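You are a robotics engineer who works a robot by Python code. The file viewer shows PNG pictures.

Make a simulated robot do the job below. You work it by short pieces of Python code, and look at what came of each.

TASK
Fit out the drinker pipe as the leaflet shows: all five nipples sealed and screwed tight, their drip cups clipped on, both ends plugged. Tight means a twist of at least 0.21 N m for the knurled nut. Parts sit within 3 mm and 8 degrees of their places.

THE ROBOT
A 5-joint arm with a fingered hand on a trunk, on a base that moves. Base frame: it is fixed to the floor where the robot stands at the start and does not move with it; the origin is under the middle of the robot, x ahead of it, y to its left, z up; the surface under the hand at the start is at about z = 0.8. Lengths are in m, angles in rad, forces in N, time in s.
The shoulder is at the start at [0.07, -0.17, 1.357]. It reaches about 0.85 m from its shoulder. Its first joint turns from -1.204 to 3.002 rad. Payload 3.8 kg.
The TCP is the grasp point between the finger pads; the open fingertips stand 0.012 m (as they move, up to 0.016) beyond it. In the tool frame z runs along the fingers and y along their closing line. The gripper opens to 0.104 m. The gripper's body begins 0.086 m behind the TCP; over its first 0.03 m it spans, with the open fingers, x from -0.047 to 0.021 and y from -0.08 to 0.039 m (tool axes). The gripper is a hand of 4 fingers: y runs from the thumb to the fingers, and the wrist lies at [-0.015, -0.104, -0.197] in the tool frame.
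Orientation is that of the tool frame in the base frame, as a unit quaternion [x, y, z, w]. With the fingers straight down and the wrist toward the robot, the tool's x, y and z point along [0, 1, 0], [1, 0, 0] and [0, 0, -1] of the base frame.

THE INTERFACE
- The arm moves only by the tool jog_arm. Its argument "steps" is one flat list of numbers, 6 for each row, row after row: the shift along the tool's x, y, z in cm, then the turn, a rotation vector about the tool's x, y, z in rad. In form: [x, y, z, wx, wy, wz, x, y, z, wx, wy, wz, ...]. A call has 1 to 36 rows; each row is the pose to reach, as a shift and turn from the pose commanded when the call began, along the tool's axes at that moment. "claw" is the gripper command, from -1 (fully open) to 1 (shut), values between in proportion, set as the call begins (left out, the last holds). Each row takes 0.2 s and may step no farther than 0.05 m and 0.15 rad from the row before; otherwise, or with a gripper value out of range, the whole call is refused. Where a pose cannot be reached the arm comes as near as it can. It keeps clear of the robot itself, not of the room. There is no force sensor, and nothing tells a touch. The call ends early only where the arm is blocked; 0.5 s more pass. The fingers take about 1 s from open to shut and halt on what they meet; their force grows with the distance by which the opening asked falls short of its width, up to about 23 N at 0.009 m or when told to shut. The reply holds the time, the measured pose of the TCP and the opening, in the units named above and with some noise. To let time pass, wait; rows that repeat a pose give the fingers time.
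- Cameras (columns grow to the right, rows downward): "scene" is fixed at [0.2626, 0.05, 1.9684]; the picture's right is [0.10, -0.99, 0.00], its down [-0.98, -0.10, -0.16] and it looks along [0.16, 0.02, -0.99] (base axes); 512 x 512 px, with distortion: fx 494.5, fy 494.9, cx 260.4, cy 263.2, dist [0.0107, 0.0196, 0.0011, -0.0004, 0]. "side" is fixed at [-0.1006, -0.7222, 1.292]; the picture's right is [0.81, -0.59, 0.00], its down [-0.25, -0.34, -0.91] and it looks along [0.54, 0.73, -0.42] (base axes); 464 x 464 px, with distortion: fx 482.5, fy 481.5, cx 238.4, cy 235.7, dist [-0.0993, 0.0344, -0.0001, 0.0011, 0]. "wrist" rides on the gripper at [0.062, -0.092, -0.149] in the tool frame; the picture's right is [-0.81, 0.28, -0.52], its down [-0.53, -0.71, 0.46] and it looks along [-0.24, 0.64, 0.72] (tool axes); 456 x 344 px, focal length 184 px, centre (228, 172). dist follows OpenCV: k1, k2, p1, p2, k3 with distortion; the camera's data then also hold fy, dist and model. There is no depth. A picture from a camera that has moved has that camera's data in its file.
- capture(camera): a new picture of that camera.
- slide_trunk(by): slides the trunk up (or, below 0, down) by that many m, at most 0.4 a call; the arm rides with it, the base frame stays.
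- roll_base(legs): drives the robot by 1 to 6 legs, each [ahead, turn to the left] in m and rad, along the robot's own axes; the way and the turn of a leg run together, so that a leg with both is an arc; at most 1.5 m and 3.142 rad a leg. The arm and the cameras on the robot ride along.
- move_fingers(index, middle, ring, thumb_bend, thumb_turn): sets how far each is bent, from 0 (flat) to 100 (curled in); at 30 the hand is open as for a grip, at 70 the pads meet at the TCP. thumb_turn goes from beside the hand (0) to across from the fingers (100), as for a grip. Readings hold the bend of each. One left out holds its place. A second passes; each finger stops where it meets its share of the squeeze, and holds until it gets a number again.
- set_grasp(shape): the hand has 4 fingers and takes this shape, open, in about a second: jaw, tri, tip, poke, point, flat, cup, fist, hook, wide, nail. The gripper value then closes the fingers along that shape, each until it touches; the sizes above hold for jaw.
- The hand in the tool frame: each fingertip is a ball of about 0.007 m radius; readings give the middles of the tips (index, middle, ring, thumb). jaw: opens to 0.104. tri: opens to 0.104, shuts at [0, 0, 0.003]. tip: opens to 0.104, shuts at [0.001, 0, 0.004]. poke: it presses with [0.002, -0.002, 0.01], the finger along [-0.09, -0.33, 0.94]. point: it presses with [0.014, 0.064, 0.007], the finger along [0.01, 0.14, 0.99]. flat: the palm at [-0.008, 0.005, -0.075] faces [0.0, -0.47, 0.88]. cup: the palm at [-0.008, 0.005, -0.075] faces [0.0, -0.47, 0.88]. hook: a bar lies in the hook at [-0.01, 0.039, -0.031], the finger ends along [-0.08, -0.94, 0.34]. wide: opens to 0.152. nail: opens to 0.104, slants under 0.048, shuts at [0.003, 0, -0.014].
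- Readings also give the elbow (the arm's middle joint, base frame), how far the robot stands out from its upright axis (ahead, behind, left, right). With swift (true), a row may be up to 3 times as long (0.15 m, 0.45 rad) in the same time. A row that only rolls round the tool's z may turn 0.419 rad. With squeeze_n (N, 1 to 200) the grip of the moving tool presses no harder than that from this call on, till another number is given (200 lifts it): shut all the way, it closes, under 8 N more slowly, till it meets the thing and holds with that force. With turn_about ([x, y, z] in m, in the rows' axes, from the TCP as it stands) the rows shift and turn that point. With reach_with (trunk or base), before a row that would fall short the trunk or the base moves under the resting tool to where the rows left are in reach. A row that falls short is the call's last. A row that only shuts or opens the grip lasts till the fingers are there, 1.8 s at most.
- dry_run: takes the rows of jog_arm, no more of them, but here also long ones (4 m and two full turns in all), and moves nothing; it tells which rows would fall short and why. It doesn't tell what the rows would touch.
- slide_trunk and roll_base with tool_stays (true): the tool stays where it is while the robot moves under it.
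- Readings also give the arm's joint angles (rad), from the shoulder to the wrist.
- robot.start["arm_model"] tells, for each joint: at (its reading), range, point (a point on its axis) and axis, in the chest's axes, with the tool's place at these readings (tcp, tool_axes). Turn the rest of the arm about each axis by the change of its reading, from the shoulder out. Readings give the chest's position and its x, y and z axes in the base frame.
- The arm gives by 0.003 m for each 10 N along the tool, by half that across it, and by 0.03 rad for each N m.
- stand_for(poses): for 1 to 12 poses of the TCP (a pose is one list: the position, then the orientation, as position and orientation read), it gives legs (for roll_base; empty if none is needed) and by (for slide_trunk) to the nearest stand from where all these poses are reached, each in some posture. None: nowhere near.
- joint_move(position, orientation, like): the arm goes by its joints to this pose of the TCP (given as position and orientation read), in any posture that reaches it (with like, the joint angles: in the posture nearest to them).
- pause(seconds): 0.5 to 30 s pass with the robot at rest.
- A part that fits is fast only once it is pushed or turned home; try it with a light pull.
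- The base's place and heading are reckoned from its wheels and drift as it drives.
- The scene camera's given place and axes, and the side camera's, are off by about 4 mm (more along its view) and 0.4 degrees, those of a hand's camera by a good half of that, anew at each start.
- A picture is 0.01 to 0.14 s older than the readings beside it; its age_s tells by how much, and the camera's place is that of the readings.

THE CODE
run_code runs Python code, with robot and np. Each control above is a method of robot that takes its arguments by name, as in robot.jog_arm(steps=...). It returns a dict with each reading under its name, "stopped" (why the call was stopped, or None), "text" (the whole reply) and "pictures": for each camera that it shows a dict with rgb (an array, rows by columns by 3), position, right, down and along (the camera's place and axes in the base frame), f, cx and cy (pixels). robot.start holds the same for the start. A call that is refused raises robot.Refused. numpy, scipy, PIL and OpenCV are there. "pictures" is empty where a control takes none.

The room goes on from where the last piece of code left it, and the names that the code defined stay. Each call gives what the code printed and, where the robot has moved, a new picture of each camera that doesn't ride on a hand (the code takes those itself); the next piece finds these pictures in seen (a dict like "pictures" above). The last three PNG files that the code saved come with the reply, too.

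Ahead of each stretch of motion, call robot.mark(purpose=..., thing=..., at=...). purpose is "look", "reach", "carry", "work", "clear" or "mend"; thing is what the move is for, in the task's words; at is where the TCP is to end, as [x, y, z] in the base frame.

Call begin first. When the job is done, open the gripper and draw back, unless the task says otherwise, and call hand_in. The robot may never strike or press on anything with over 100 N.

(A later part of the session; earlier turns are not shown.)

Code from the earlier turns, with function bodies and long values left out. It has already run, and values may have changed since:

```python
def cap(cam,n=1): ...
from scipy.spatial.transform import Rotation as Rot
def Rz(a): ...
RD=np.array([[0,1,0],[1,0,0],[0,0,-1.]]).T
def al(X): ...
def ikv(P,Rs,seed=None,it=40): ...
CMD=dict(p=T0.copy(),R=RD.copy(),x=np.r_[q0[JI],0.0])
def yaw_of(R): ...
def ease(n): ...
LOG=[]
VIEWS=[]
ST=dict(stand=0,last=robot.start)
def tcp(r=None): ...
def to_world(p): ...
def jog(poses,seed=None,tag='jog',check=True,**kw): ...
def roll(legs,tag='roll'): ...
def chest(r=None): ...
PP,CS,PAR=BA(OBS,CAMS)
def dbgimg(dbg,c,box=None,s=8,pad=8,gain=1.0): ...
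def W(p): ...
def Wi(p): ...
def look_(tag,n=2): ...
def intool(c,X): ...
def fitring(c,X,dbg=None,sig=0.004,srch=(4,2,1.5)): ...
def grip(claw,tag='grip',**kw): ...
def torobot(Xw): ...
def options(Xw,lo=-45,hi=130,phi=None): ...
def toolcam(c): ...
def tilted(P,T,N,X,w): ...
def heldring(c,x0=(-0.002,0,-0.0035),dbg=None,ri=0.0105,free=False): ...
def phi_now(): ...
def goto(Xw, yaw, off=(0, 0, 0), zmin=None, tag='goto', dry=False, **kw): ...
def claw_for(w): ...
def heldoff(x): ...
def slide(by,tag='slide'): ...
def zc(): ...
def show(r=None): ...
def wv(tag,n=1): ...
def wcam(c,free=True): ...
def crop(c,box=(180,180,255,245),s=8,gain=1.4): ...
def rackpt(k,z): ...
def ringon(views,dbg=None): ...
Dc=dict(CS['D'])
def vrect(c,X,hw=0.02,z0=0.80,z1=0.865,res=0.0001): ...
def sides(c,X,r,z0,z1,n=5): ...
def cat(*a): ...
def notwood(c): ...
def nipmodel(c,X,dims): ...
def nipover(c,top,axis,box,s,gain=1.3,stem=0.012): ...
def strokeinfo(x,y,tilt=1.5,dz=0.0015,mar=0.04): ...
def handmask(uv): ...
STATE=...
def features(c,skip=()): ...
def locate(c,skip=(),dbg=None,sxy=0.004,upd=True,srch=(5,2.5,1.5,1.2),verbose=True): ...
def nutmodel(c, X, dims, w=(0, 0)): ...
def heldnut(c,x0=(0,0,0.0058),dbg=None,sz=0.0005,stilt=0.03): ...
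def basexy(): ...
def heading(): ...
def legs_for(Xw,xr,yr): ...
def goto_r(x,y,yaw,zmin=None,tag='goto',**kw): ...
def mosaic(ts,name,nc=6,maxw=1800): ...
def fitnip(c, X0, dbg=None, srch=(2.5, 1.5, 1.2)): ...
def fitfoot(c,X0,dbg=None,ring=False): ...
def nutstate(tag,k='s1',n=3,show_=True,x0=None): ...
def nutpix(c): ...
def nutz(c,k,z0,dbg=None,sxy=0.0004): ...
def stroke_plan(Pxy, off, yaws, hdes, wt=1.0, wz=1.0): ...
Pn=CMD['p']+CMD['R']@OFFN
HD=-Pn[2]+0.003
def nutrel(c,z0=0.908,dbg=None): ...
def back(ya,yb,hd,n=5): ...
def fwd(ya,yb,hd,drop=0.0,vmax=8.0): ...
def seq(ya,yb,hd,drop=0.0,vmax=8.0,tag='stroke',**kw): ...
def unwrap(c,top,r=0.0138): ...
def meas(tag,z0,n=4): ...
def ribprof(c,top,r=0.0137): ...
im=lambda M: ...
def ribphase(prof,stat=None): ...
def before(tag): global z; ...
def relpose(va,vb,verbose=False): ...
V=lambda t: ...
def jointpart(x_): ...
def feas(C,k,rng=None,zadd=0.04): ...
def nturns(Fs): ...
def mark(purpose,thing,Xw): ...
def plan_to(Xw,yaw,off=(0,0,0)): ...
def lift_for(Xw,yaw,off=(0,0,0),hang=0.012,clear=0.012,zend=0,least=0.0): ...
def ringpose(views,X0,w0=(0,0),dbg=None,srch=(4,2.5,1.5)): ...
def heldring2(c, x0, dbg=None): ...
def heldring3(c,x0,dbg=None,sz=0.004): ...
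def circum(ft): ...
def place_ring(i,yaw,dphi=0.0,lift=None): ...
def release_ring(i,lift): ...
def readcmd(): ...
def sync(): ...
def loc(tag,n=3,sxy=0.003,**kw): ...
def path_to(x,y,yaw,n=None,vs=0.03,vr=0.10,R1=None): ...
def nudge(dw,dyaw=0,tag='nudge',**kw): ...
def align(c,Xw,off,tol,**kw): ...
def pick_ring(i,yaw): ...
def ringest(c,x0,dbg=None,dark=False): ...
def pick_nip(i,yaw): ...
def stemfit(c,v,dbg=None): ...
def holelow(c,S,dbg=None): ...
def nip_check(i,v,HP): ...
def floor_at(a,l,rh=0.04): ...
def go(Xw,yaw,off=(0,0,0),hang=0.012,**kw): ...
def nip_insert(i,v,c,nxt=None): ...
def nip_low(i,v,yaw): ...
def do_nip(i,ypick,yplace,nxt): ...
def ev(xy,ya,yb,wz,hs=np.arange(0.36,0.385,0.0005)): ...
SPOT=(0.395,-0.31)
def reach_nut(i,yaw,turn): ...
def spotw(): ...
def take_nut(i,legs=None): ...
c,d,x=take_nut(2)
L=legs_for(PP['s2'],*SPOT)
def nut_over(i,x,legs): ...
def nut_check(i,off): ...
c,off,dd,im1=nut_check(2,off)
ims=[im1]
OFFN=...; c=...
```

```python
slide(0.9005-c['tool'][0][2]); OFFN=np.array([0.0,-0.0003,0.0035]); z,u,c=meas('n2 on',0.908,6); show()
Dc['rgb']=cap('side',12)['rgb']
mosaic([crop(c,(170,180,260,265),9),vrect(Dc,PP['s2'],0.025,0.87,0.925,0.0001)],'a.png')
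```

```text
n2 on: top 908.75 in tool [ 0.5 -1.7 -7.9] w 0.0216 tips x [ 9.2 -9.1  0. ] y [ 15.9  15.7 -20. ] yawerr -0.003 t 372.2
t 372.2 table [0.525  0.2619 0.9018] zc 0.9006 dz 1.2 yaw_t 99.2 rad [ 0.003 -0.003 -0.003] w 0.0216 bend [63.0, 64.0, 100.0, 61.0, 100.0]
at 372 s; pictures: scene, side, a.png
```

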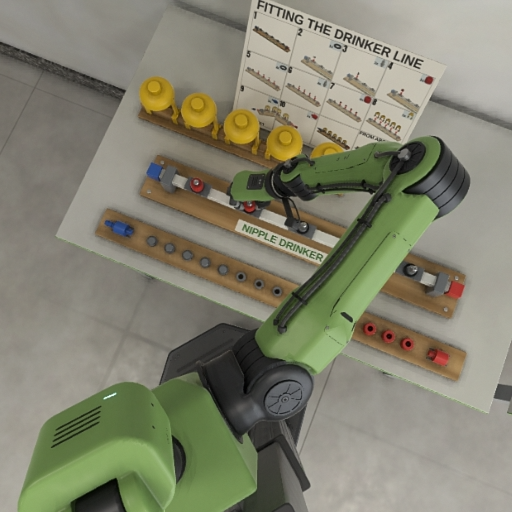

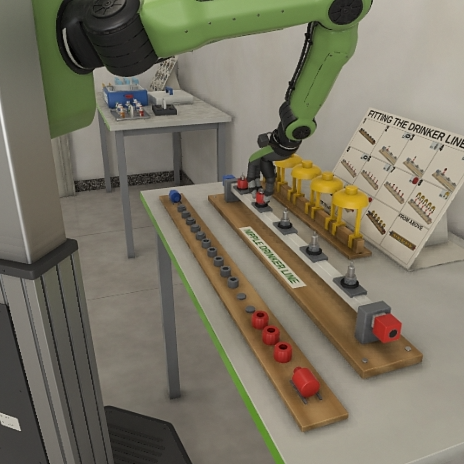

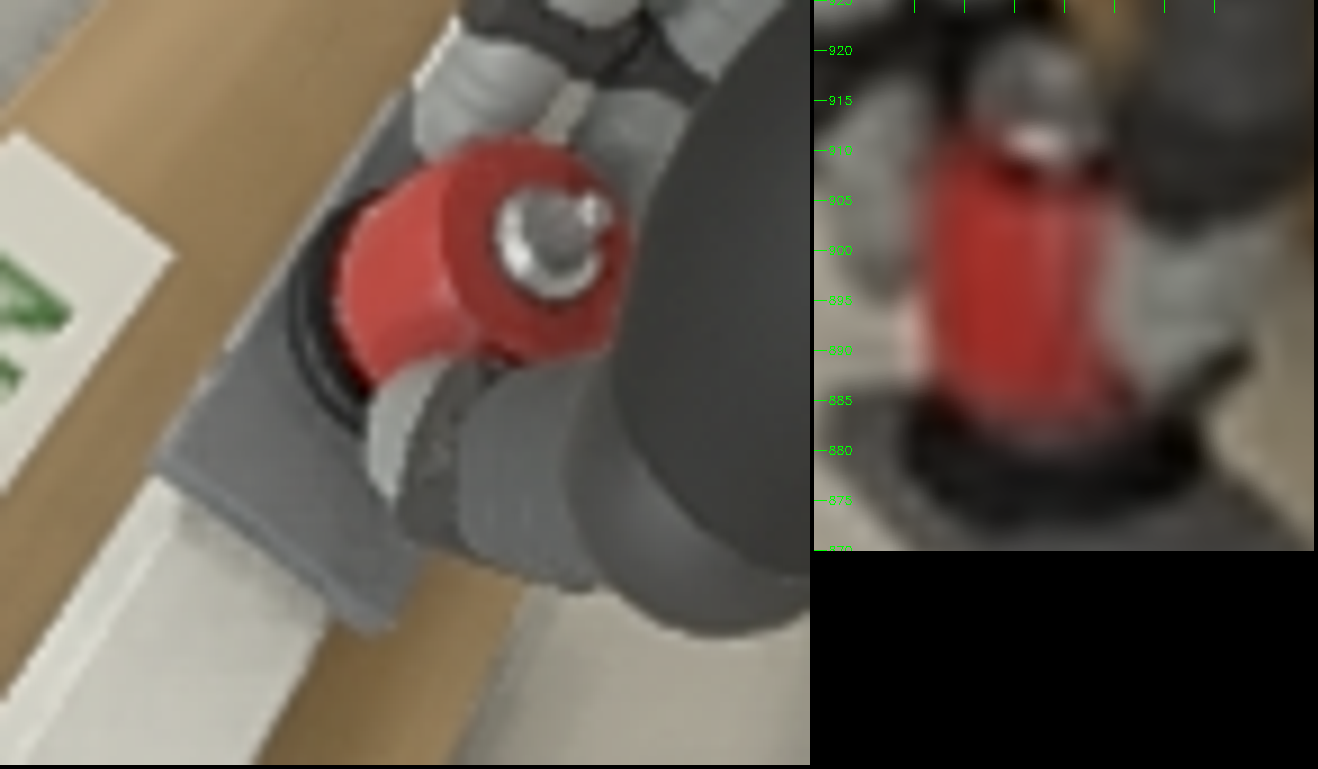

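```python
def seq2(ya,yb,h0,h1,vmax=8.0,hold=False,tag='stroke',**kw):
    n=int(np.ceil(abs(yb-ya)*1.3/vmax))
    while True:
        s=ease(n); ys=ya+(yb-ya)*s; o,X,m,t,e=stroke_plan(Pn,OFFN,ys,h0+(h1-h0)*s,1.0,0.6)
        Rs=[CMD['R']]+[R for p,R in o]; st=max(Rot.from_matrix(b@a.T).magnitude() for a,b in zip(Rs,Rs[1:]))
        if st<0.147: break
        n+=1
    if m.min()<0.03: raise RuntimeError('margin')
    if hold: o=[(CMD['p'].copy(),CMD['R'].copy())]+o
    r=jog(o,X[-1],tag,check=False,**kw)
    if r['stopped']: raise RuntimeError(r['stopped'])
    return r
def start_screw():
    global Pn,HD,HB
    sync(); Pn=CMD['p']+CMD['R']@OFFN; HD=-Pn[2]; ys=np.linspace(-16,60,14); sc=[]; hs=HD+np.arange(-0.004,0.0041,0.0005)
    for hd in hs:
        o,X,m,t,e=stroke_plan(Pn,OFFN,ys,hd+0*ys,1.0,0.6); sc.append(max(t.max(),1.5*np.abs(e).max()))
    HB=hs[int(np.argmin(sc))]; print('Pn',np.round(Pn,4),'HD %.4f HB %.4f'%(HD,HB),'tilt %.1f'%min(sc),'margin %.2f'%m.min(),'yaw %.1f'%np.degrees(yaw_of(CMD['R'])))
start_screw()
mark('work','nut 2',np.r_[PP['s2'][:2],0.8955])
seq2(48,-16,HD,HD+0.001); z,u,c=meas('s2 stroke 1',z,6); ims=[crop(c,(180,180,260,255),6)]
seq2(-16,60,HD+0.001,HB,hold=True,tag='back',claw=claw_for(0.036),squeeze_n=200); z,u,c=meas('s2 back 1',z,6); ims.append(crop(c,(180,180,260,255),6))
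mosaic(ims,'a.png')
```

```text
Pn [ 0.3951 -0.3093 -0.3698] HD 0.3698 HB 0.3693 tilt 3.5 margin 0.07 yaw 47.9
s2 stroke 1: top 908.29 in tool [-0.4 -0.7 -8.7] w 0.0212 tips x [ 9.2 -8.9  1.1] y [ 15.9  18.1 -17.9] yawerr 0.001 t 374.9
s2 back 1: top 907.75 in tool [-1.1 -0.9 -6.1] w 0.0351 tips x [ 9.  -7.5  0.3] y [ 26.3  25.3 -27.4] yawerr 0.004 t 378.9
at 379 s; pictures: scene, side, a.png
```

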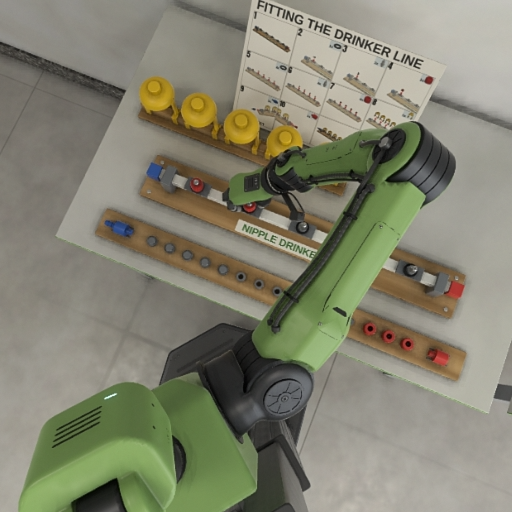

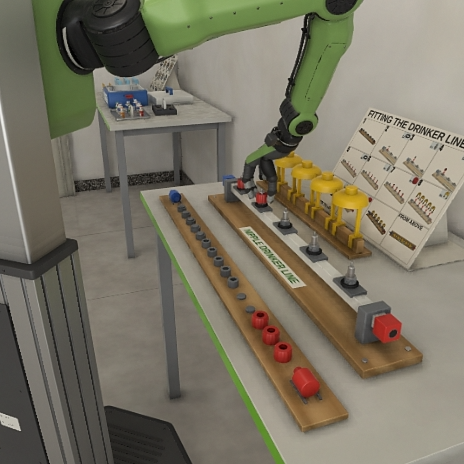

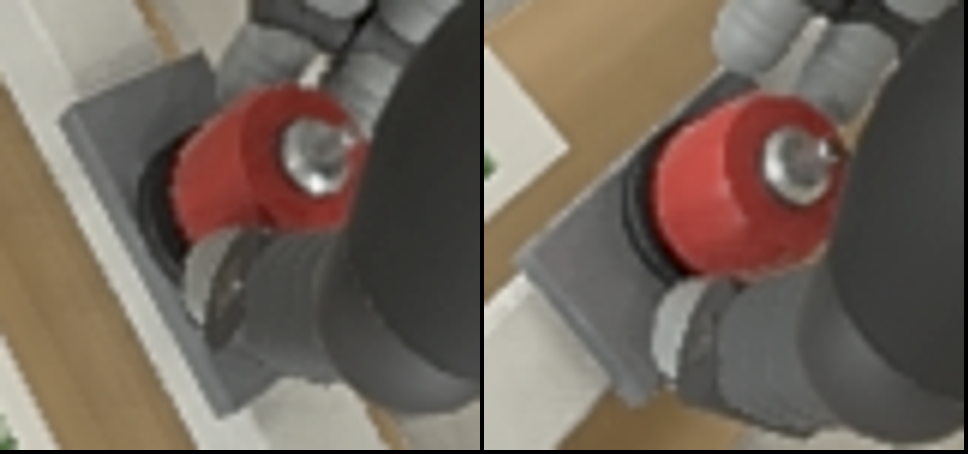

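```python
def stroke(i,k,w=0.017,hold=False):
    global z
    seq2(60,-16,HB,HB+0.0005,hold=hold,claw=claw_for(w)); f=np.array(ST['last']['fingertips']); wd=ST['last']['grip_width']
    c=look_(f's{i} st{k}',4); za,Xa,sd,q=nutrel(c,z)
    return za,wd,f
def backs(i,k,hold=False):
    global z
    seq2(-16,60,HB+0.0005,HB,hold=hold,tag='back',claw=claw_for(0.036)); c=look_(f's{i} b{k}',6); z,X_,sd,q=nutrel(c,z); return z,intool(c,X_),c
for k in range(2,5):
    za,wd,f=stroke(2,k); zb,v,c=backs(2,k); print(k,'end %.2f w %.4f'%(za*1e3,wd),np.round(f[[0,1,3],0]*1e3,1),'| back %.2f'%(zb*1e3),np.round(v*1e3,1),ST['last']['time'])
mosaic([crop(c,(180,180,260,255),6)],'a.png')
```

```text
2 end 908.02 w 0.0217 [ 8.  -7.6  0.7] | back 907.60 [-1.  -0.4 -6.1] 385.0
3 end 907.18 w 0.0224 [ 8.9 -8.   0.7] | back 906.88 [-1.  -0.4 -5.1] 391.2
4 end 907.37 w 0.0227 [ 7.8 -9.2  0. ] | back 906.53 [-0.7 -0.4 -5. ] 397.4
at 397 s; pictures: scene, side, a.png
```

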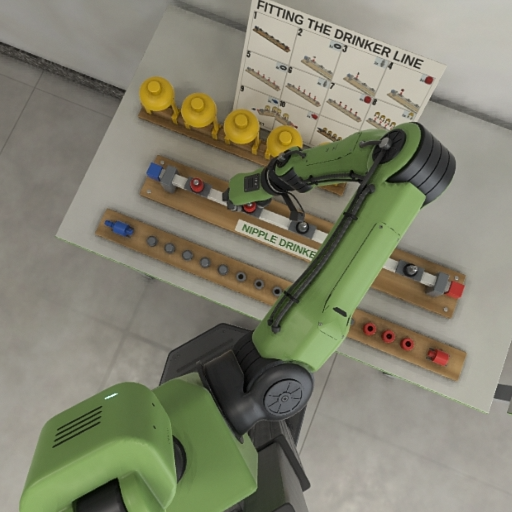

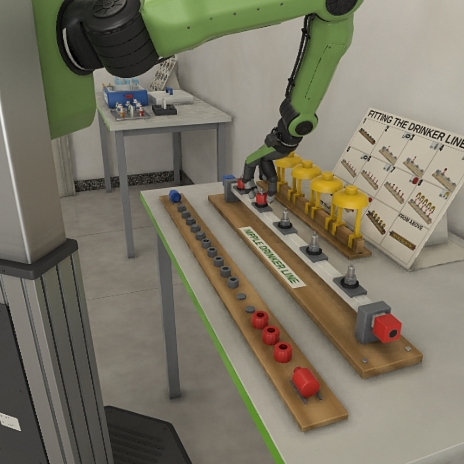

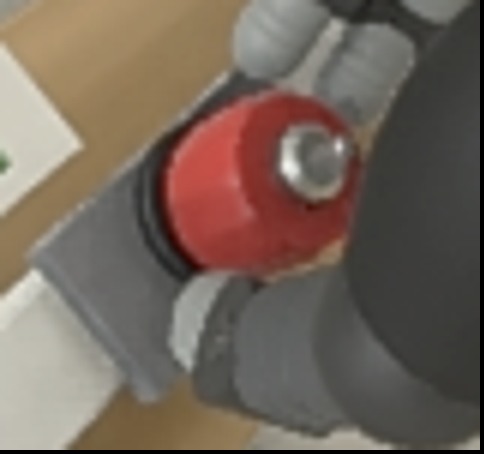

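```python
def run_down(i,k0,kmax=18):
    global z
    for k in range(k0,kmax+1):
        za,wd,f=stroke(i,k); b=ST['last']['bend']; stall=(b[0]-b[1]>=4) or abs(f[3,0])>0.0028
        print(k,'end %.2f w %.4f'%(za*1e3,wd),'x',np.round(f[[0,1,3],0]*1e3,1),'y',np.round(f[[0,1,3],1]*1e3,1),b,'STALL' if stall else '',end=' ')
        if stall or k==kmax: print(); return k
        zb,v,c=backs(i,k); print('| back %.2f'%(zb*1e3),np.round(v*1e3,1),ST['last']['time'])
slide(-0.005); k=run_down(2,5,14)
c=look_('s2 now',6); mosaic([crop(c,(180,180,260,255),6)],'a.png')
```

```text
5 end 906.57 w 0.0188 x [ 9.2 -8.4 -0.8] y [ 17.4  15.7 -19.1] [62.0, 63.0, 100.0, 62.0, 100.0]  | back 906.54 [ -1.2  -0.9 -10.1] 404.3
6 end 906.45 w 0.0220 x [ 9.5 -9.2  1.1] y [ 15.6  17.6 -18. ] [63.0, 62.0, 100.0, 61.0, 100.0]  | back 906.02 [-1.   0.1 -9.8] 410.5
7 end 906.01 w 0.0198 x [10.  -8.9 -0.4] y [ 16.8  16.1 -18.9] [62.0, 63.0, 100.0, 62.0, 100.0]  | back 905.95 [-1.  -0.4 -9.6] 416.6
8 end 905.47 w 0.0203 x [ 9.1 -9.1 -0.6] y [ 17.3  16.8 -17.8] [62.0, 63.0, 100.0, 62.0, 100.0]  | back 905.43 [-0.9  0.1 -9.3] 422.7
9 end 905.49 w 0.0220 x [ 8.4 -7.9  0.1] y [ 15.4  17.2 -17.8] [63.0, 62.0, 100.0, 61.0, 100.0]  | back 904.92 [-0.9 -0.5 -8. ] 428.9
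10 end 905.15 w 0.0202 x [ 7.4 -9.  -0.8] y [ 17.   17.  -18.1] [62.0, 63.0, 100.0, 62.0, 100.0]  | back 904.68 [-1.3 -0.  -8.3] 435.2
11 end 904.60 w 0.0206 x [ 8.5 -9.3  0.9] y [ 15.4  16.8 -18.1] [63.0, 62.0, 100.0, 62.0, 100.0]  | back 904.09 [-0.8 -0.6 -7.5] 441.2
12 end 904.22 w 0.0218 x [ 9.6 -8.6 -0.5] y [ 15.7  18.  -18. ] [63.0, 62.0, 100.0, 61.0, 100.0]  | back 904.19 [-1.3  0.1 -7.6] 447.3
13 end 903.94 w 0.0214 x [ 8.5 -8.7  0.8] y [ 16.4  16.3 -18.7] [63.0, 64.0, 100.0, 61.0, 100.0]  | back 903.57 [-1.6  0.2 -7.1] 453.3
14 end 903.22 w 0.0214 x [ 8.6 -8.8 -0.5] y [ 16.6  16.7 -18.4] [62.0, 63.0, 100.0, 61.0, 100.0]
at 456 s; pictures: scene, side, a.png
```

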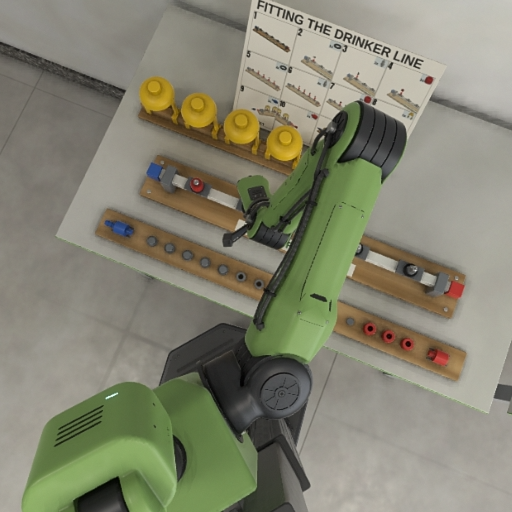

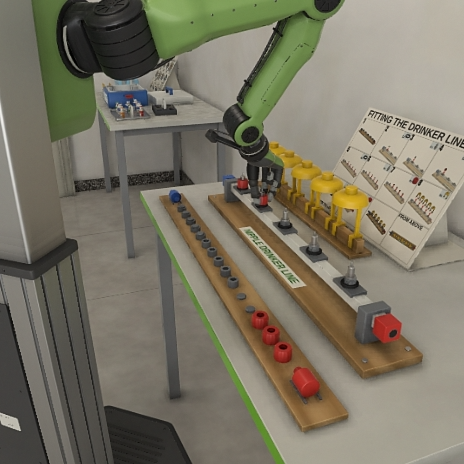

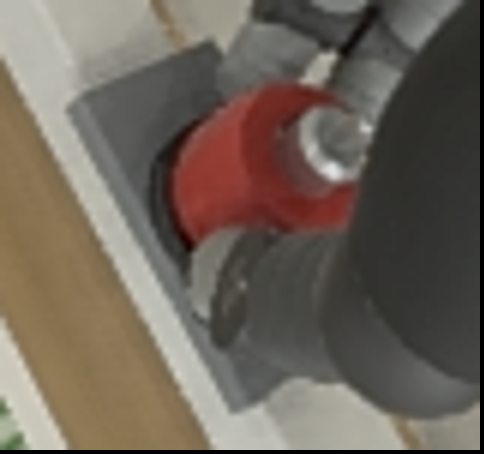

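```python
zb,v,c=backs(2,14); print('back %.2f'%(zb*1e3))
k=run_down(2,15,17)
print([ (l['bend'],l['grip_width'],np.round(np.array(l['fingertips'])[[0,1,3],0]*1e3,1)) for l in LOG if l['tag']=='stroke' and 170<l['time']<215])
```

```text
back 903.09
15 end 903.32 w 0.0197 x [ 9.1 -8.6  0.1] y [ 14.7  16.5 -18. ] [63.0, 63.0, 100.0, 62.0, 100.0]  | back 903.00 [-0.7  0.6 -6.6] 465.5
16 end 902.74 w 0.0191 x [ 9.  -7.6 -0.2] y [ 17.1  17.5 -17.8] [62.0, 63.0, 100.0, 62.0, 100.0]  | back 902.74 [-0.7  0.4 -6.3] 471.5
17 end 902.43 w 0.0204 x [ 9.2 -8.8  0.4] y [ 16.1  17.4 -17.4] [63.0, 62.0, 100.0, 61.0, 100.0]  
[([63.0, 62.0, 100.0, 62.0, 100.0], 0.0212, array([ 8.4, -7.9,  1.1])), ([63.0, 61.0, 100.0, 62.0, 100.0], 0.0193, array([ 8.7, -8. ,  1.1])), ([63.0, 63.0, 100.0, 62.0, 100.0], 0.0218, array([ 7.6, -8.6, -1.7])), ([65.0, 60.0, 100.0, 62.0, 100.0], 0.0201, array([ 8.5, -9.5, -2.4])), ([65.0, 60.0, 100.0, 63.0, 100.0], 0.02, array([ 8.8, -8.6, -1.1])), ([66.0, 61.0, 100.0, 62.0, 100.0], 0.0151, array([10.6, -7.4, -7.6]))]
at 474 s; pictures: scene, side
```

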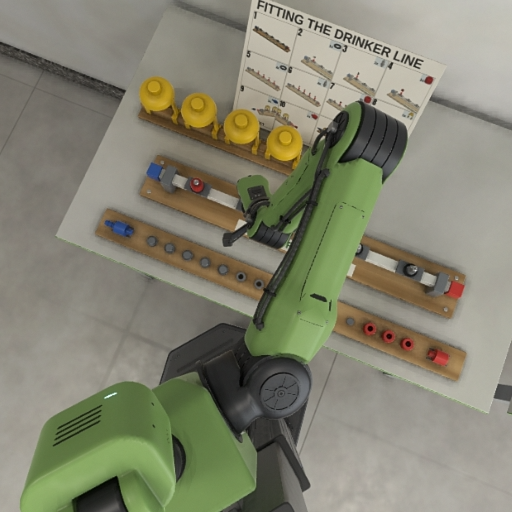

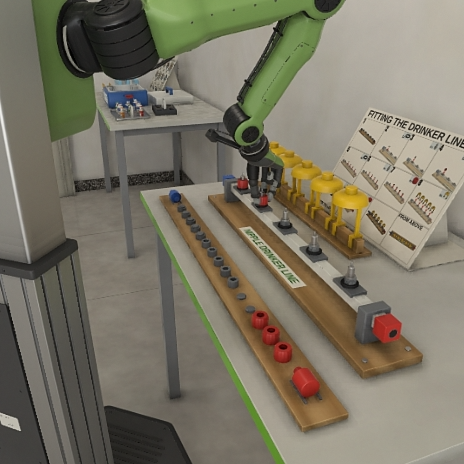

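```python
def defl():
    f=np.array(ST['last']['fingertips']); return (0.5*(f[0,0]+f[1,0])-f[3,0])*1e3
def tight_step(ya,yb,first):
    kw=dict(claw=1,squeeze_n=200) if first else {}
    seq2(ya,yb,HB+0.0005,HB+0.0005,vmax=6,hold=first,**kw); f=np.array(ST['last']['fingertips']); p,R=tcp(); cc,B=chest()
    er=Rot.from_matrix(B.T@R@CMD['R'].T).as_rotvec()[2]
    print(f'   {ya}->{yb} defl {defl():.1f}','x',np.round(f[[0,1,3],0]*1e3,1),'y',np.round(f[[0,1,3],1]*1e3,1),ST['last']['bend'],ST['last']['grip_width'],'yawerr %.3f'%er); return defl()
zb,v,c=backs(2,17); print('back %.2f'%(zb*1e3),np.round(v*1e3,1))
d_=tight_step(60,30,True); c=look_('s2 t1',6); print('top %.2f'%(nutrel(c,z)[0]*1e3)); mosaic([crop(c,(180,180,260,255),8)],'a.png')
```

```text
back 902.02 [-1.3  0.7 -5.5]
   60->30 defl -0.4 x [ 8.5 -9.8 -0.2] y [ 15.8  16.1 -16.4] [63.0, 63.0, 100.0, 62.0, 100.0] 0.0166 yawerr -0.000
top 902.13
at 480 s; pictures: scene, side, a.png
```

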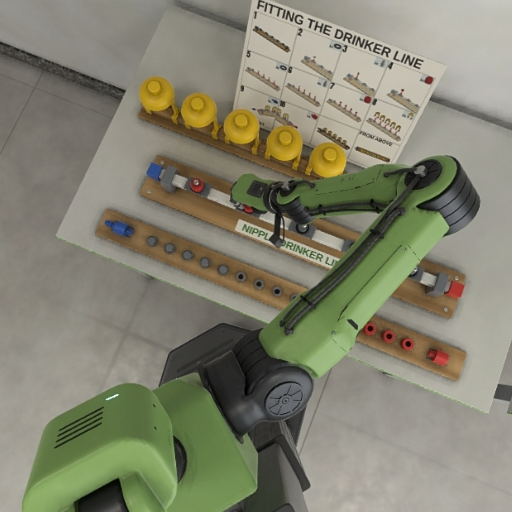

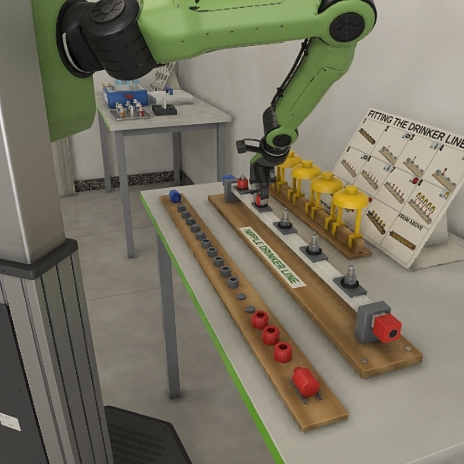

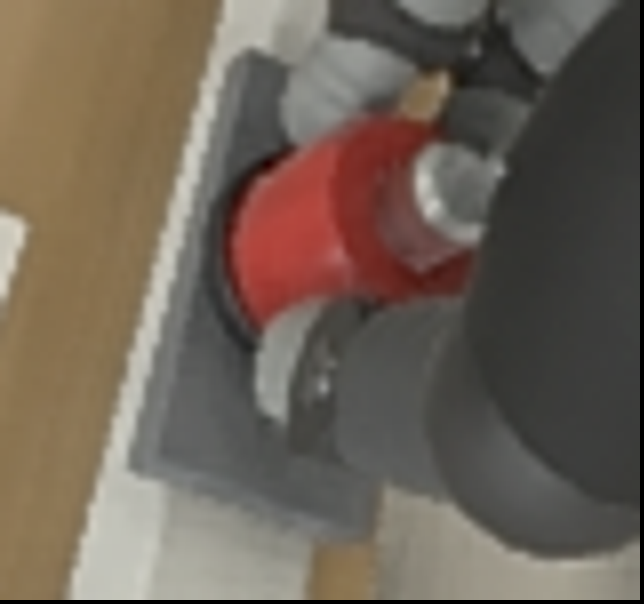

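```python
d_=tight_step(30,5,False)
if d_<3: d_=tight_step(5,-16,False)
c=look_('s2 t2',6); print('top %.2f'%(nutrel(c,z)[0]*1e3)); mosaic([crop(c,(180,180,260,255),8)],'a.png')
```

```text
30->5 defl 0.0 x [ 9.1 -9.1  0. ] y [ 16.1  15.3 -17.8] [63.0, 64.0, 100.0, 61.0, 100.0] 0.0159 yawerr 0.004
   5->-16 defl 3.0 x [ 9.3 -9.3 -3. ] y [ 15.1  16.3 -17. ] [63.0, 63.0, 100.0, 62.0, 100.0] 0.0159 yawerr 0.004
top 902.11
at 483 s; pictures: scene, side, a.png
```

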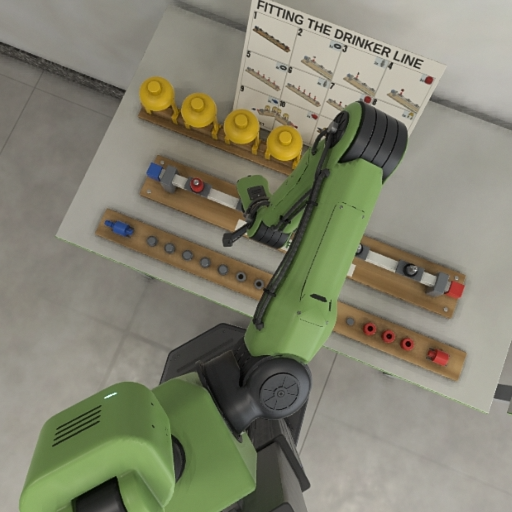

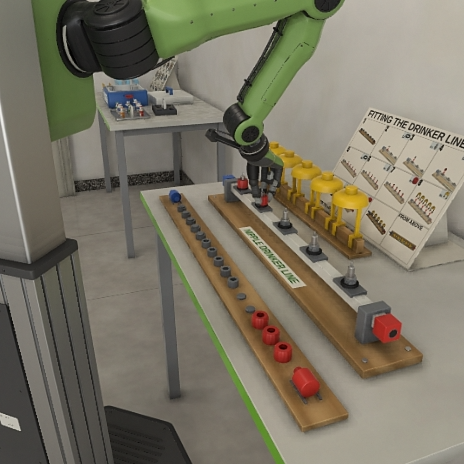

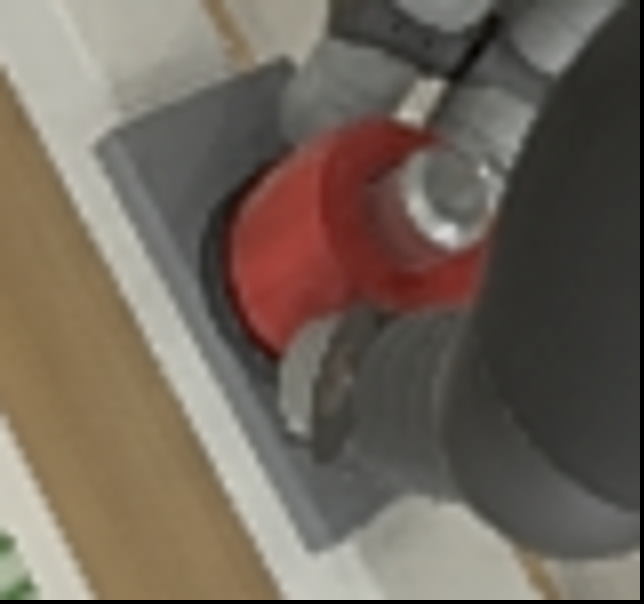

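```python
seq2(-16,45,HB+0.0005,HB+0.0005,hold=True,tag='back',claw=claw_for(0.036))
d_=tight_step(45,15,True); c=look_('s2 t3',8); print('top %.2f'%(nutrel(c,z)[0]*1e3)); mosaic([crop(c,(180,180,260,255),8)],'a.png')
```

```text
45->15 defl 5.1 x [10.1 -8.8 -4.5] y [ 15.2  16.9 -16.1] [64.0, 63.0, 100.0, 62.0, 100.0] 0.0191 yawerr 0.005
top 901.95
at 489 s; pictures: scene, side, a.png
```

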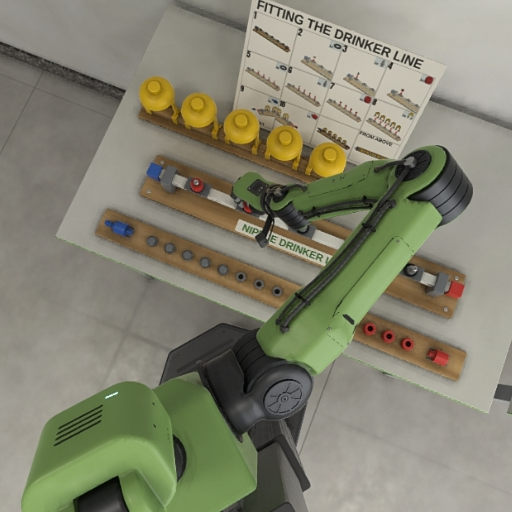

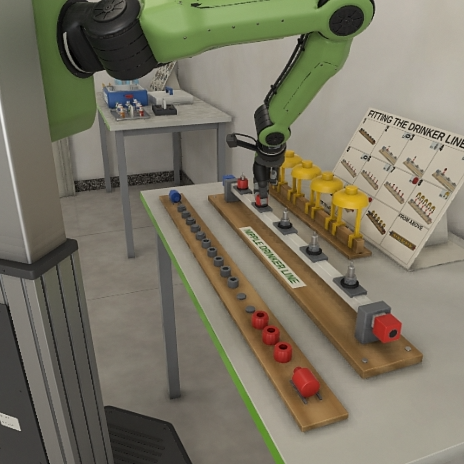

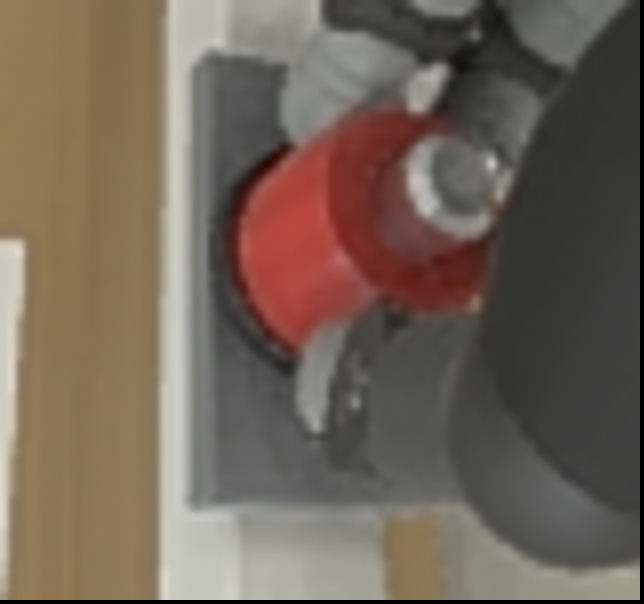

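```python
d_=tight_step(15,3,False); c=look_('s2 t4',8); print('top %.2f'%(nutrel(c,z)[0]*1e3)); 
n1=[v for v in VIEWS if 211<v['r']['time']<214]; print([(v['tag'],v['r']['time']) for v in n1])
mosaic([crop(c,(180,180,260,255),8)]+[crop(v,(180,180,260,255),8) for v in n1[:1]],'a.png')
```

```text
15->3 defl -5.0 x [  9.  -10.    4.5] y [ 14.3  18.1 -15.6] [64.0, 62.0, 100.0, 62.0, 99.0] 0.0188 yawerr 0.013
top 902.17
[('twist full', 212.1), ('twist released', 213.6)]
at 490 s; pictures: scene, side, a.png
```

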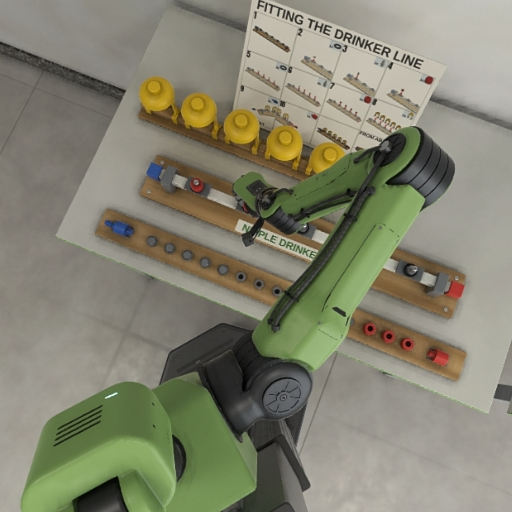

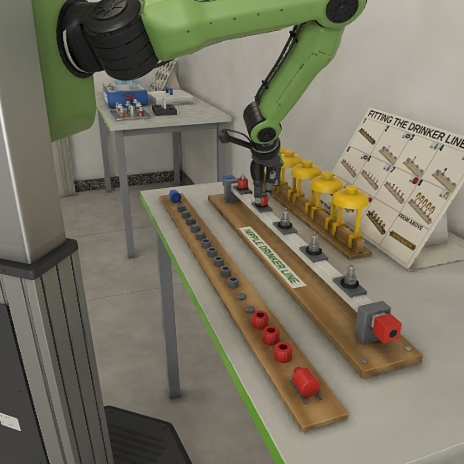

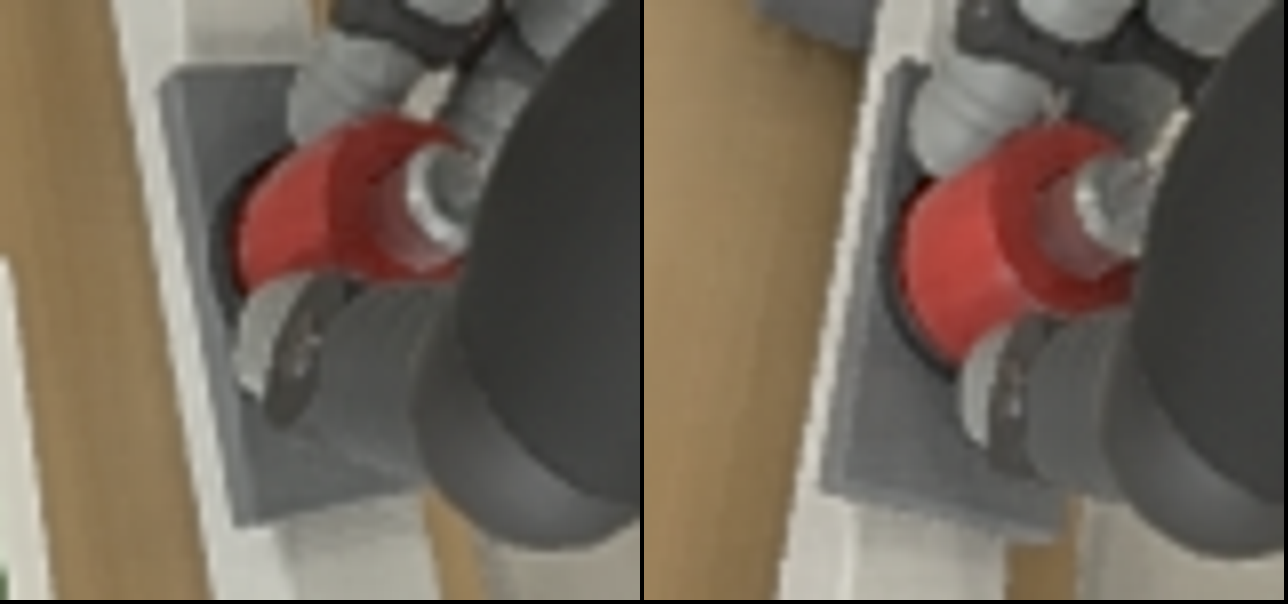

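```python
va=V('s2 t4'); grip(claw_for(0.038)); c=look_('s2 released',8); vb=V('s2 released')
print(relpose(vb,va)); print('nut1',relpose(V('twist released'),V('twist full'))); print('top %.2f'%(nutrel(c,z)[0]*1e3)); show()
```

```text
(array([  2.3331,  -0.5566,  -0.723 ,  -1.0172,   5.3549, -11.5471]), array([0.0198, 0.0237, 0.031 , 0.1738, 0.1769, 0.0841]), 304, np.float64(0.10395989760511096))
nut1 (array([  3.5592,  -0.4966,  -1.0381,  -0.685 ,   3.134 , -12.8566]), array([0.0332, 0.0369, 0.0431, 0.1726, 0.2345, 0.1065]), 179, np.float64(0.1879377098758891))
top 902.28
t 491.5 table [0.5239 0.2595 0.8934] zc 0.8958 dz -2.4 yaw_t 54.5 rad [0.003 0.002 0.002] w 0.0393 bend [55.0, 55.0, 96.0, 53.0, 100.0]
at 492 s; pictures: scene, side
```

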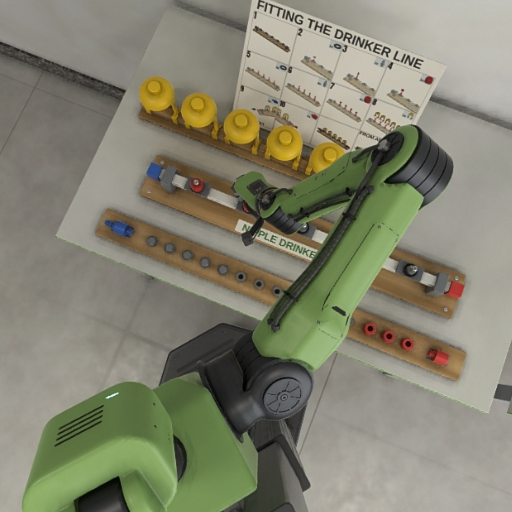

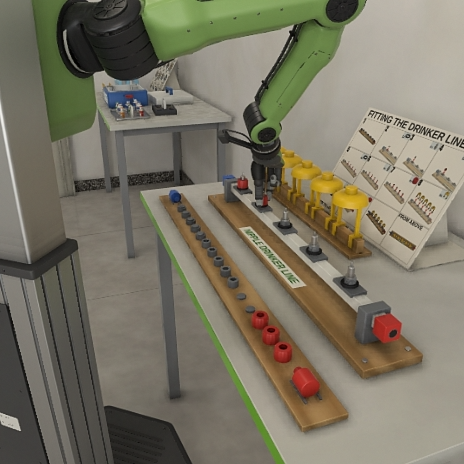

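```python
def avgread(n=40):
    rs=[robot.capture(camera='wrist') for _ in range(n)]; return rs
for a,b in (('s2 t4','s2 released'),('twist full','twist released')):
    ra,rb=V(a)['r'],V(b)['r']; print(a,ra.keys() if a=='x' else '')
    print(' q',np.array(ra['joint angles'])-np.array(rb['joint angles']), ra['joint angles'])
    pa,Ra=tcp(ra); pb,Rb=tcp(rb); print(' pose',np.round(Rb.T@(pa-pb)*1e3,1),np.round(Rot.from_matrix(Rb.T@Ra).as_rotvec()*1e3,1),'chest',np.array(ra['chest position'])-rb['chest position'],np.array(ra['chest axes'])[0]-np.array(rb['chest axes'])[0])
print(relpose(V('s2 released'),V('s2 t4'))[0])
```

```text
s2 t4 
 q [ 0.005 -0.01   0.     0.001  0.     0.01  -0.016] [-0.937, 2.053, 0.0, 2.244, 0.0, -0.618, 2.009]
 pose [ 1.5 -0.6  0. ] [ -3.6   6.  -11.7] chest [-0.0002  0.0009  0.0001] [-0.0002  0.0003 -0.0003]
twist full 
 q [ 0.002  0.     0.     0.002  0.     0.01  -0.009] [-0.89, 1.911, 0.0, 2.079, 0.0, -0.323, 1.703]
 pose [ 3.3  0.1 -0.6] [  0.6   1.9 -16.5] chest [-0.0009  0.0002 -0.0002] [-0.0001  0.0001  0.0005]
[  2.3331  -0.5566  -0.723   -1.0172   5.3549 -11.5471]
at 492 s; pictures: none, as the robot has not moved
```

```python
STATE['s2']=3
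def stand_info(i):
    L=legs_for(PP[f's{i}'],*SPOT); v=Rz(-L[0][1])@torobot(PP[f'n{i}'])-[L[1][0],0,0]; ph=np.degrees(phi_now()+L[0][1])
    ys=np.arange(-30,71,5); X,m=ikv(np.tile([v[0],v[1],0],(len(ys),1)),Rot.from_euler('z',ys[:,None],degrees=True).as_matrix()@RD)
    print('base',al(basexy())[:2],'legs',np.round(L,3),'phi %.0f'%ph,'nut at',np.round(v[:2],3),' '.join(f'{y}:{x[5]:.3f}/{mm:.2f}' for y,x,mm in zip(ys,X,m) if mm>0.03)); return L,v,ph
L,v,ph=stand_info(3); print(ST['last']['trunk travel left (down, up)'],ST['last']['chest position'])
```

```text
base [0.0324 0.1439] legs [[ 0.    -0.242]
 [-0.014  0.   ]] phi 38 nut at [ 0.134 -0.4  ] -20:0.771/0.59 -15:0.718/0.54 -10:0.673/0.39 -5:0.641/0.30 0:0.618/0.23 5:0.601/0.17 10:0.587/0.13 15:0.575/0.09 20:0.565/0.05
[-0.714, 0.226] [0.0739, 0.1263, 1.2617]
at 492 s; pictures: none, as the robot has not moved
```

```python
def quality(x,y,ya=-16,yb=60):
    ys=np.linspace(ya,yb,12); h0=ikv([[x,y,0]],Rz(np.radians(48))@RD)[0][0,5]+0.0035; best=(9,0,0)
    for hd in h0+np.arange(-0.004,0.0041,0.001):
        o,X,m,t,e=stroke_plan(np.array([x,y]),OFFN,ys,hd+0*ys,1.0,0.6); sc=max(t.max(),1.5*np.abs(e).max())
        if sc<best[0]: best=(sc,hd-h0,m.min())
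    return best
def circle_opts(i):
    rad=np.linalg.norm((PP[f's{i}']-basexy())[:2]); print('radius %.4f'%rad)
    for y in np.arange(-0.36,-0.269,0.01):
        x=np.sqrt(rad**2-y*y); print('  %.3f %.3f'%(x,y),np.round(quality(x,y),3))
circle_opts(3)
```

```text
radius 0.4909
  0.334 -0.360 [ 7.276 -0.001  0.101]
  0.344 -0.350 [ 7.166 -0.002  0.004]
  0.354 -0.340 [ 6.958 -0.001 -0.003]
  0.363 -0.330 [ 5.678 -0.002  0.015]
  0.372 -0.320 [ 4.788 -0.002  0.031]
  0.381 -0.310 [ 3.955 -0.001  0.047]
  0.389 -0.300 [ 3.062 -0.001  0.071]
  0.396 -0.290 [ 3.311 -0.001  0.098]
  0.403 -0.280 [4.339 0.    0.099]
  0.410 -0.270 [6.049 0.002 0.076]
at 492 s; pictures: none, as the robot has not moved
```

```python
def on_circle(i,y):
    rad=np.linalg.norm((PP[f's{i}']-basexy())[:2]); return (float(np.sqrt(rad**2-y*y)),y)
def leave_to_nut(i,yaw,legs,v):
    h=ikv([[v[0],v[1],0]],Rz(np.radians(yaw))@RD)[0][0,5]; sync(); up=max(0.868+h+CMD['p'][2]-zc(),0.945-zc())
    mark('clear',f'nut {i-1}',W(tcp()[0])+[0,0,up]); slide(up)
    X=PP[f'n{i}']; mark('reach',f'nut {i}',X-[0,0,0.0055]); roll([l for l in legs if max(abs(l[0]),abs(l[1]))>0.002])
    loc('after turn',4,sxy=0.005,srch=(6,3,1.5,1.2)); show()
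    return reach_nut(i,yaw,0)
SPOT=on_circle(3,-0.2955); L,v,ph=stand_info(3)
c,d=leave_to_nut(3,12,L,v)
mosaic([dbgimg(d,d[0][0],(180,180,260,250),8,gain=1.3)],'a.png')
```

```text
base [0.0324 0.1439] legs [[ 0.    -0.279]
 [ 0.     0.   ]] phi 35 nut at [ 0.135 -0.395] -20:0.776/0.54 -15:0.722/0.55 -10:0.675/0.40 -5:0.642/0.30 0:0.618/0.23 5:0.600/0.17 10:0.586/0.13 15:0.574/0.09 20:0.564/0.05
t 495.7 table [0.5385 0.1182 1.0799] zc 1.0804 dz -0.5 yaw_t 38.3 rad [0.005 0.003 0.002] w 0.0394 bend [55.0, 55.0, 95.0, 53.0, 100.0]
   nut vs model [0.2 0.2 0. ] 6.6
   off 0.9 mm [-0.2  0.8 31.3]
   nut in tool [-0.2  0.7 -5.1] fit [ -0.2   0.3   6.6 -12.    9.3] (53, 63, 0.2)
t 499.9 table [ 0.373  -0.0998  0.8256] zc 0.8269 dz -1.3 yaw_t 47.2 rad [-0.003  0.003  0.001] w 0.039 bend [54.0, 54.0, 95.0, 56.0, 100.0]
at 500 s; pictures: scene, side, a.png
```

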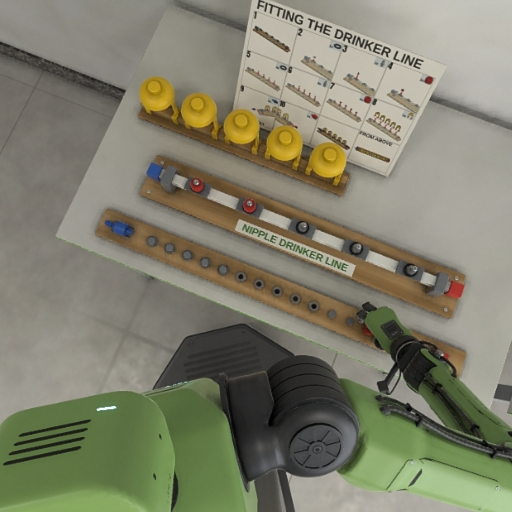

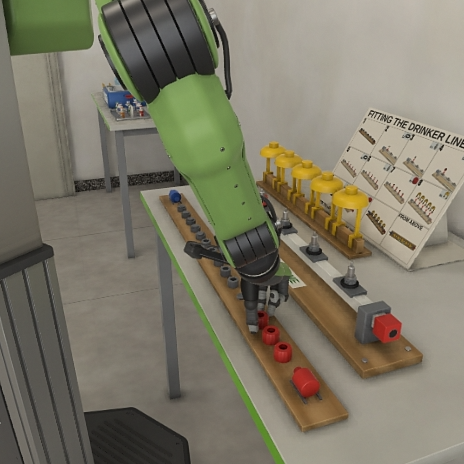

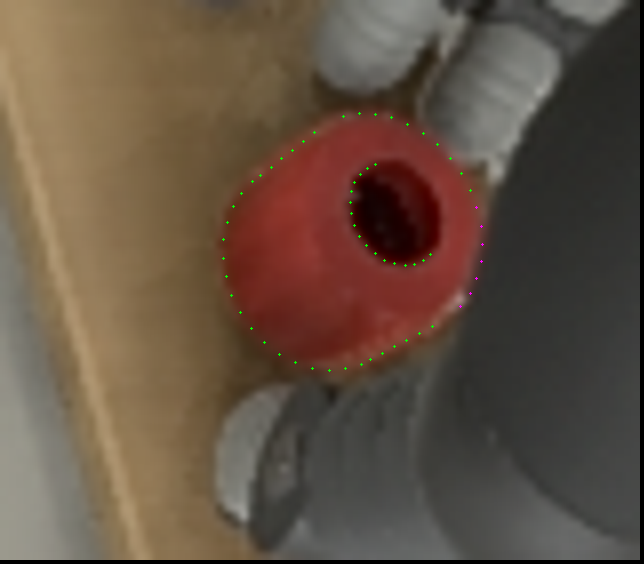

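```python
BIAS=np.array([0.0005,-0.0007,0])
def carry_nut(i):
    global OFFN,z
    grip(claw_for(0.019),squeeze_n=8); STATE[f'n{i}']='gone'; print('   grip',ST['last']['grip_width'],ST['last']['bend'])
    if not 0.019<ST['last']['grip_width']<0.027: raise RuntimeError('grip')
    S=PP[f's{i}']; mark('carry',f'nut {i}',np.r_[S[:2],0.900]); off=np.array([0,0.0002,0.0035])
    slide(lift_for(S,48,off,hang=0.016,clear=0.010,least=0.025,zend=0.95)); go(S,48,off,hang=0.016)
    c=loc(f'n high s{i}',4,sxy=0.004); p,R=c['tool']; print('   high',np.round(R.T@(S-p-R@off)*1e3,1))
    if np.linalg.norm((S-p)[:2])>0.01: raise RuntimeError('far')
    if p[2]>0.955: slide(0.9445-p[2])
    for k in range(4):
        c,off,dd,im1=nut_check(i,off); dd=dd+c['tool'][1]@BIAS; e=np.linalg.norm(dd[:2]); print('   corrected miss %.1f'%(e*1e3))
        if e<0.0008: break
        if e>0.006 or k==3: mosaic([im1],'a.png'); raise RuntimeError('miss')
        nudge(dd)
    slide(0.9005-c['tool'][0][2]); OFFN=np.array([-0.0003,0,0.0035]); z,u,c=meas(f'n{i} on',0.908,6); show()
    Dc['rgb']=cap('side',12)['rgb']; mosaic([im1,crop(c,(170,180,260,265),7),vrect(Dc,S,0.025,0.87,0.925,0.00012)],'a.png')
carry_nut(3)
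```

```text
grip 0.022 [62.0, 62.0, 99.0, 62.0, 100.0]
   high [ -0.1  -1.4 174.7]
   z 0.9446 model [-0.2 -0.4 51.8] foot [ 0.1 -0.8 51.8] (11, 17, 0.11) nut [-0.5  0.6  3.5] [ 6.5 -9.7  1.8] (34, 63, 0.21) miss 0.9 [ 0.1 -0.9 -0. ]
   corrected miss 1.8
   z 0.9424 model [-1.5  1.4 49.7] foot [-1.3  1.2 49.7] (10, 17, 0.14) nut [-0.7  0.4  3.5] [ 6.5  0.5 12.7] (34, 63, 0.19) miss 1.5 [-0.9  1.1  0. ]
   corrected miss 0.6
n3 on: top 907.67 in tool [-2.4  0.  -7.1] w 0.0205 tips x [ 8.6 -8.8 -0.2] y [ 16.   18.2 -18.1] yawerr -0.001 t 508.9
t 508.9 table [0.5212 0.1305 0.9005] zc 0.9006 dz -0.1 yaw_t 83.2 rad [ 0.002 -0.005 -0.001] w 0.0205 bend [63.0, 61.0, 100.0, 62.0, 100.0]
at 509 s; pictures: scene, side, a.png
```

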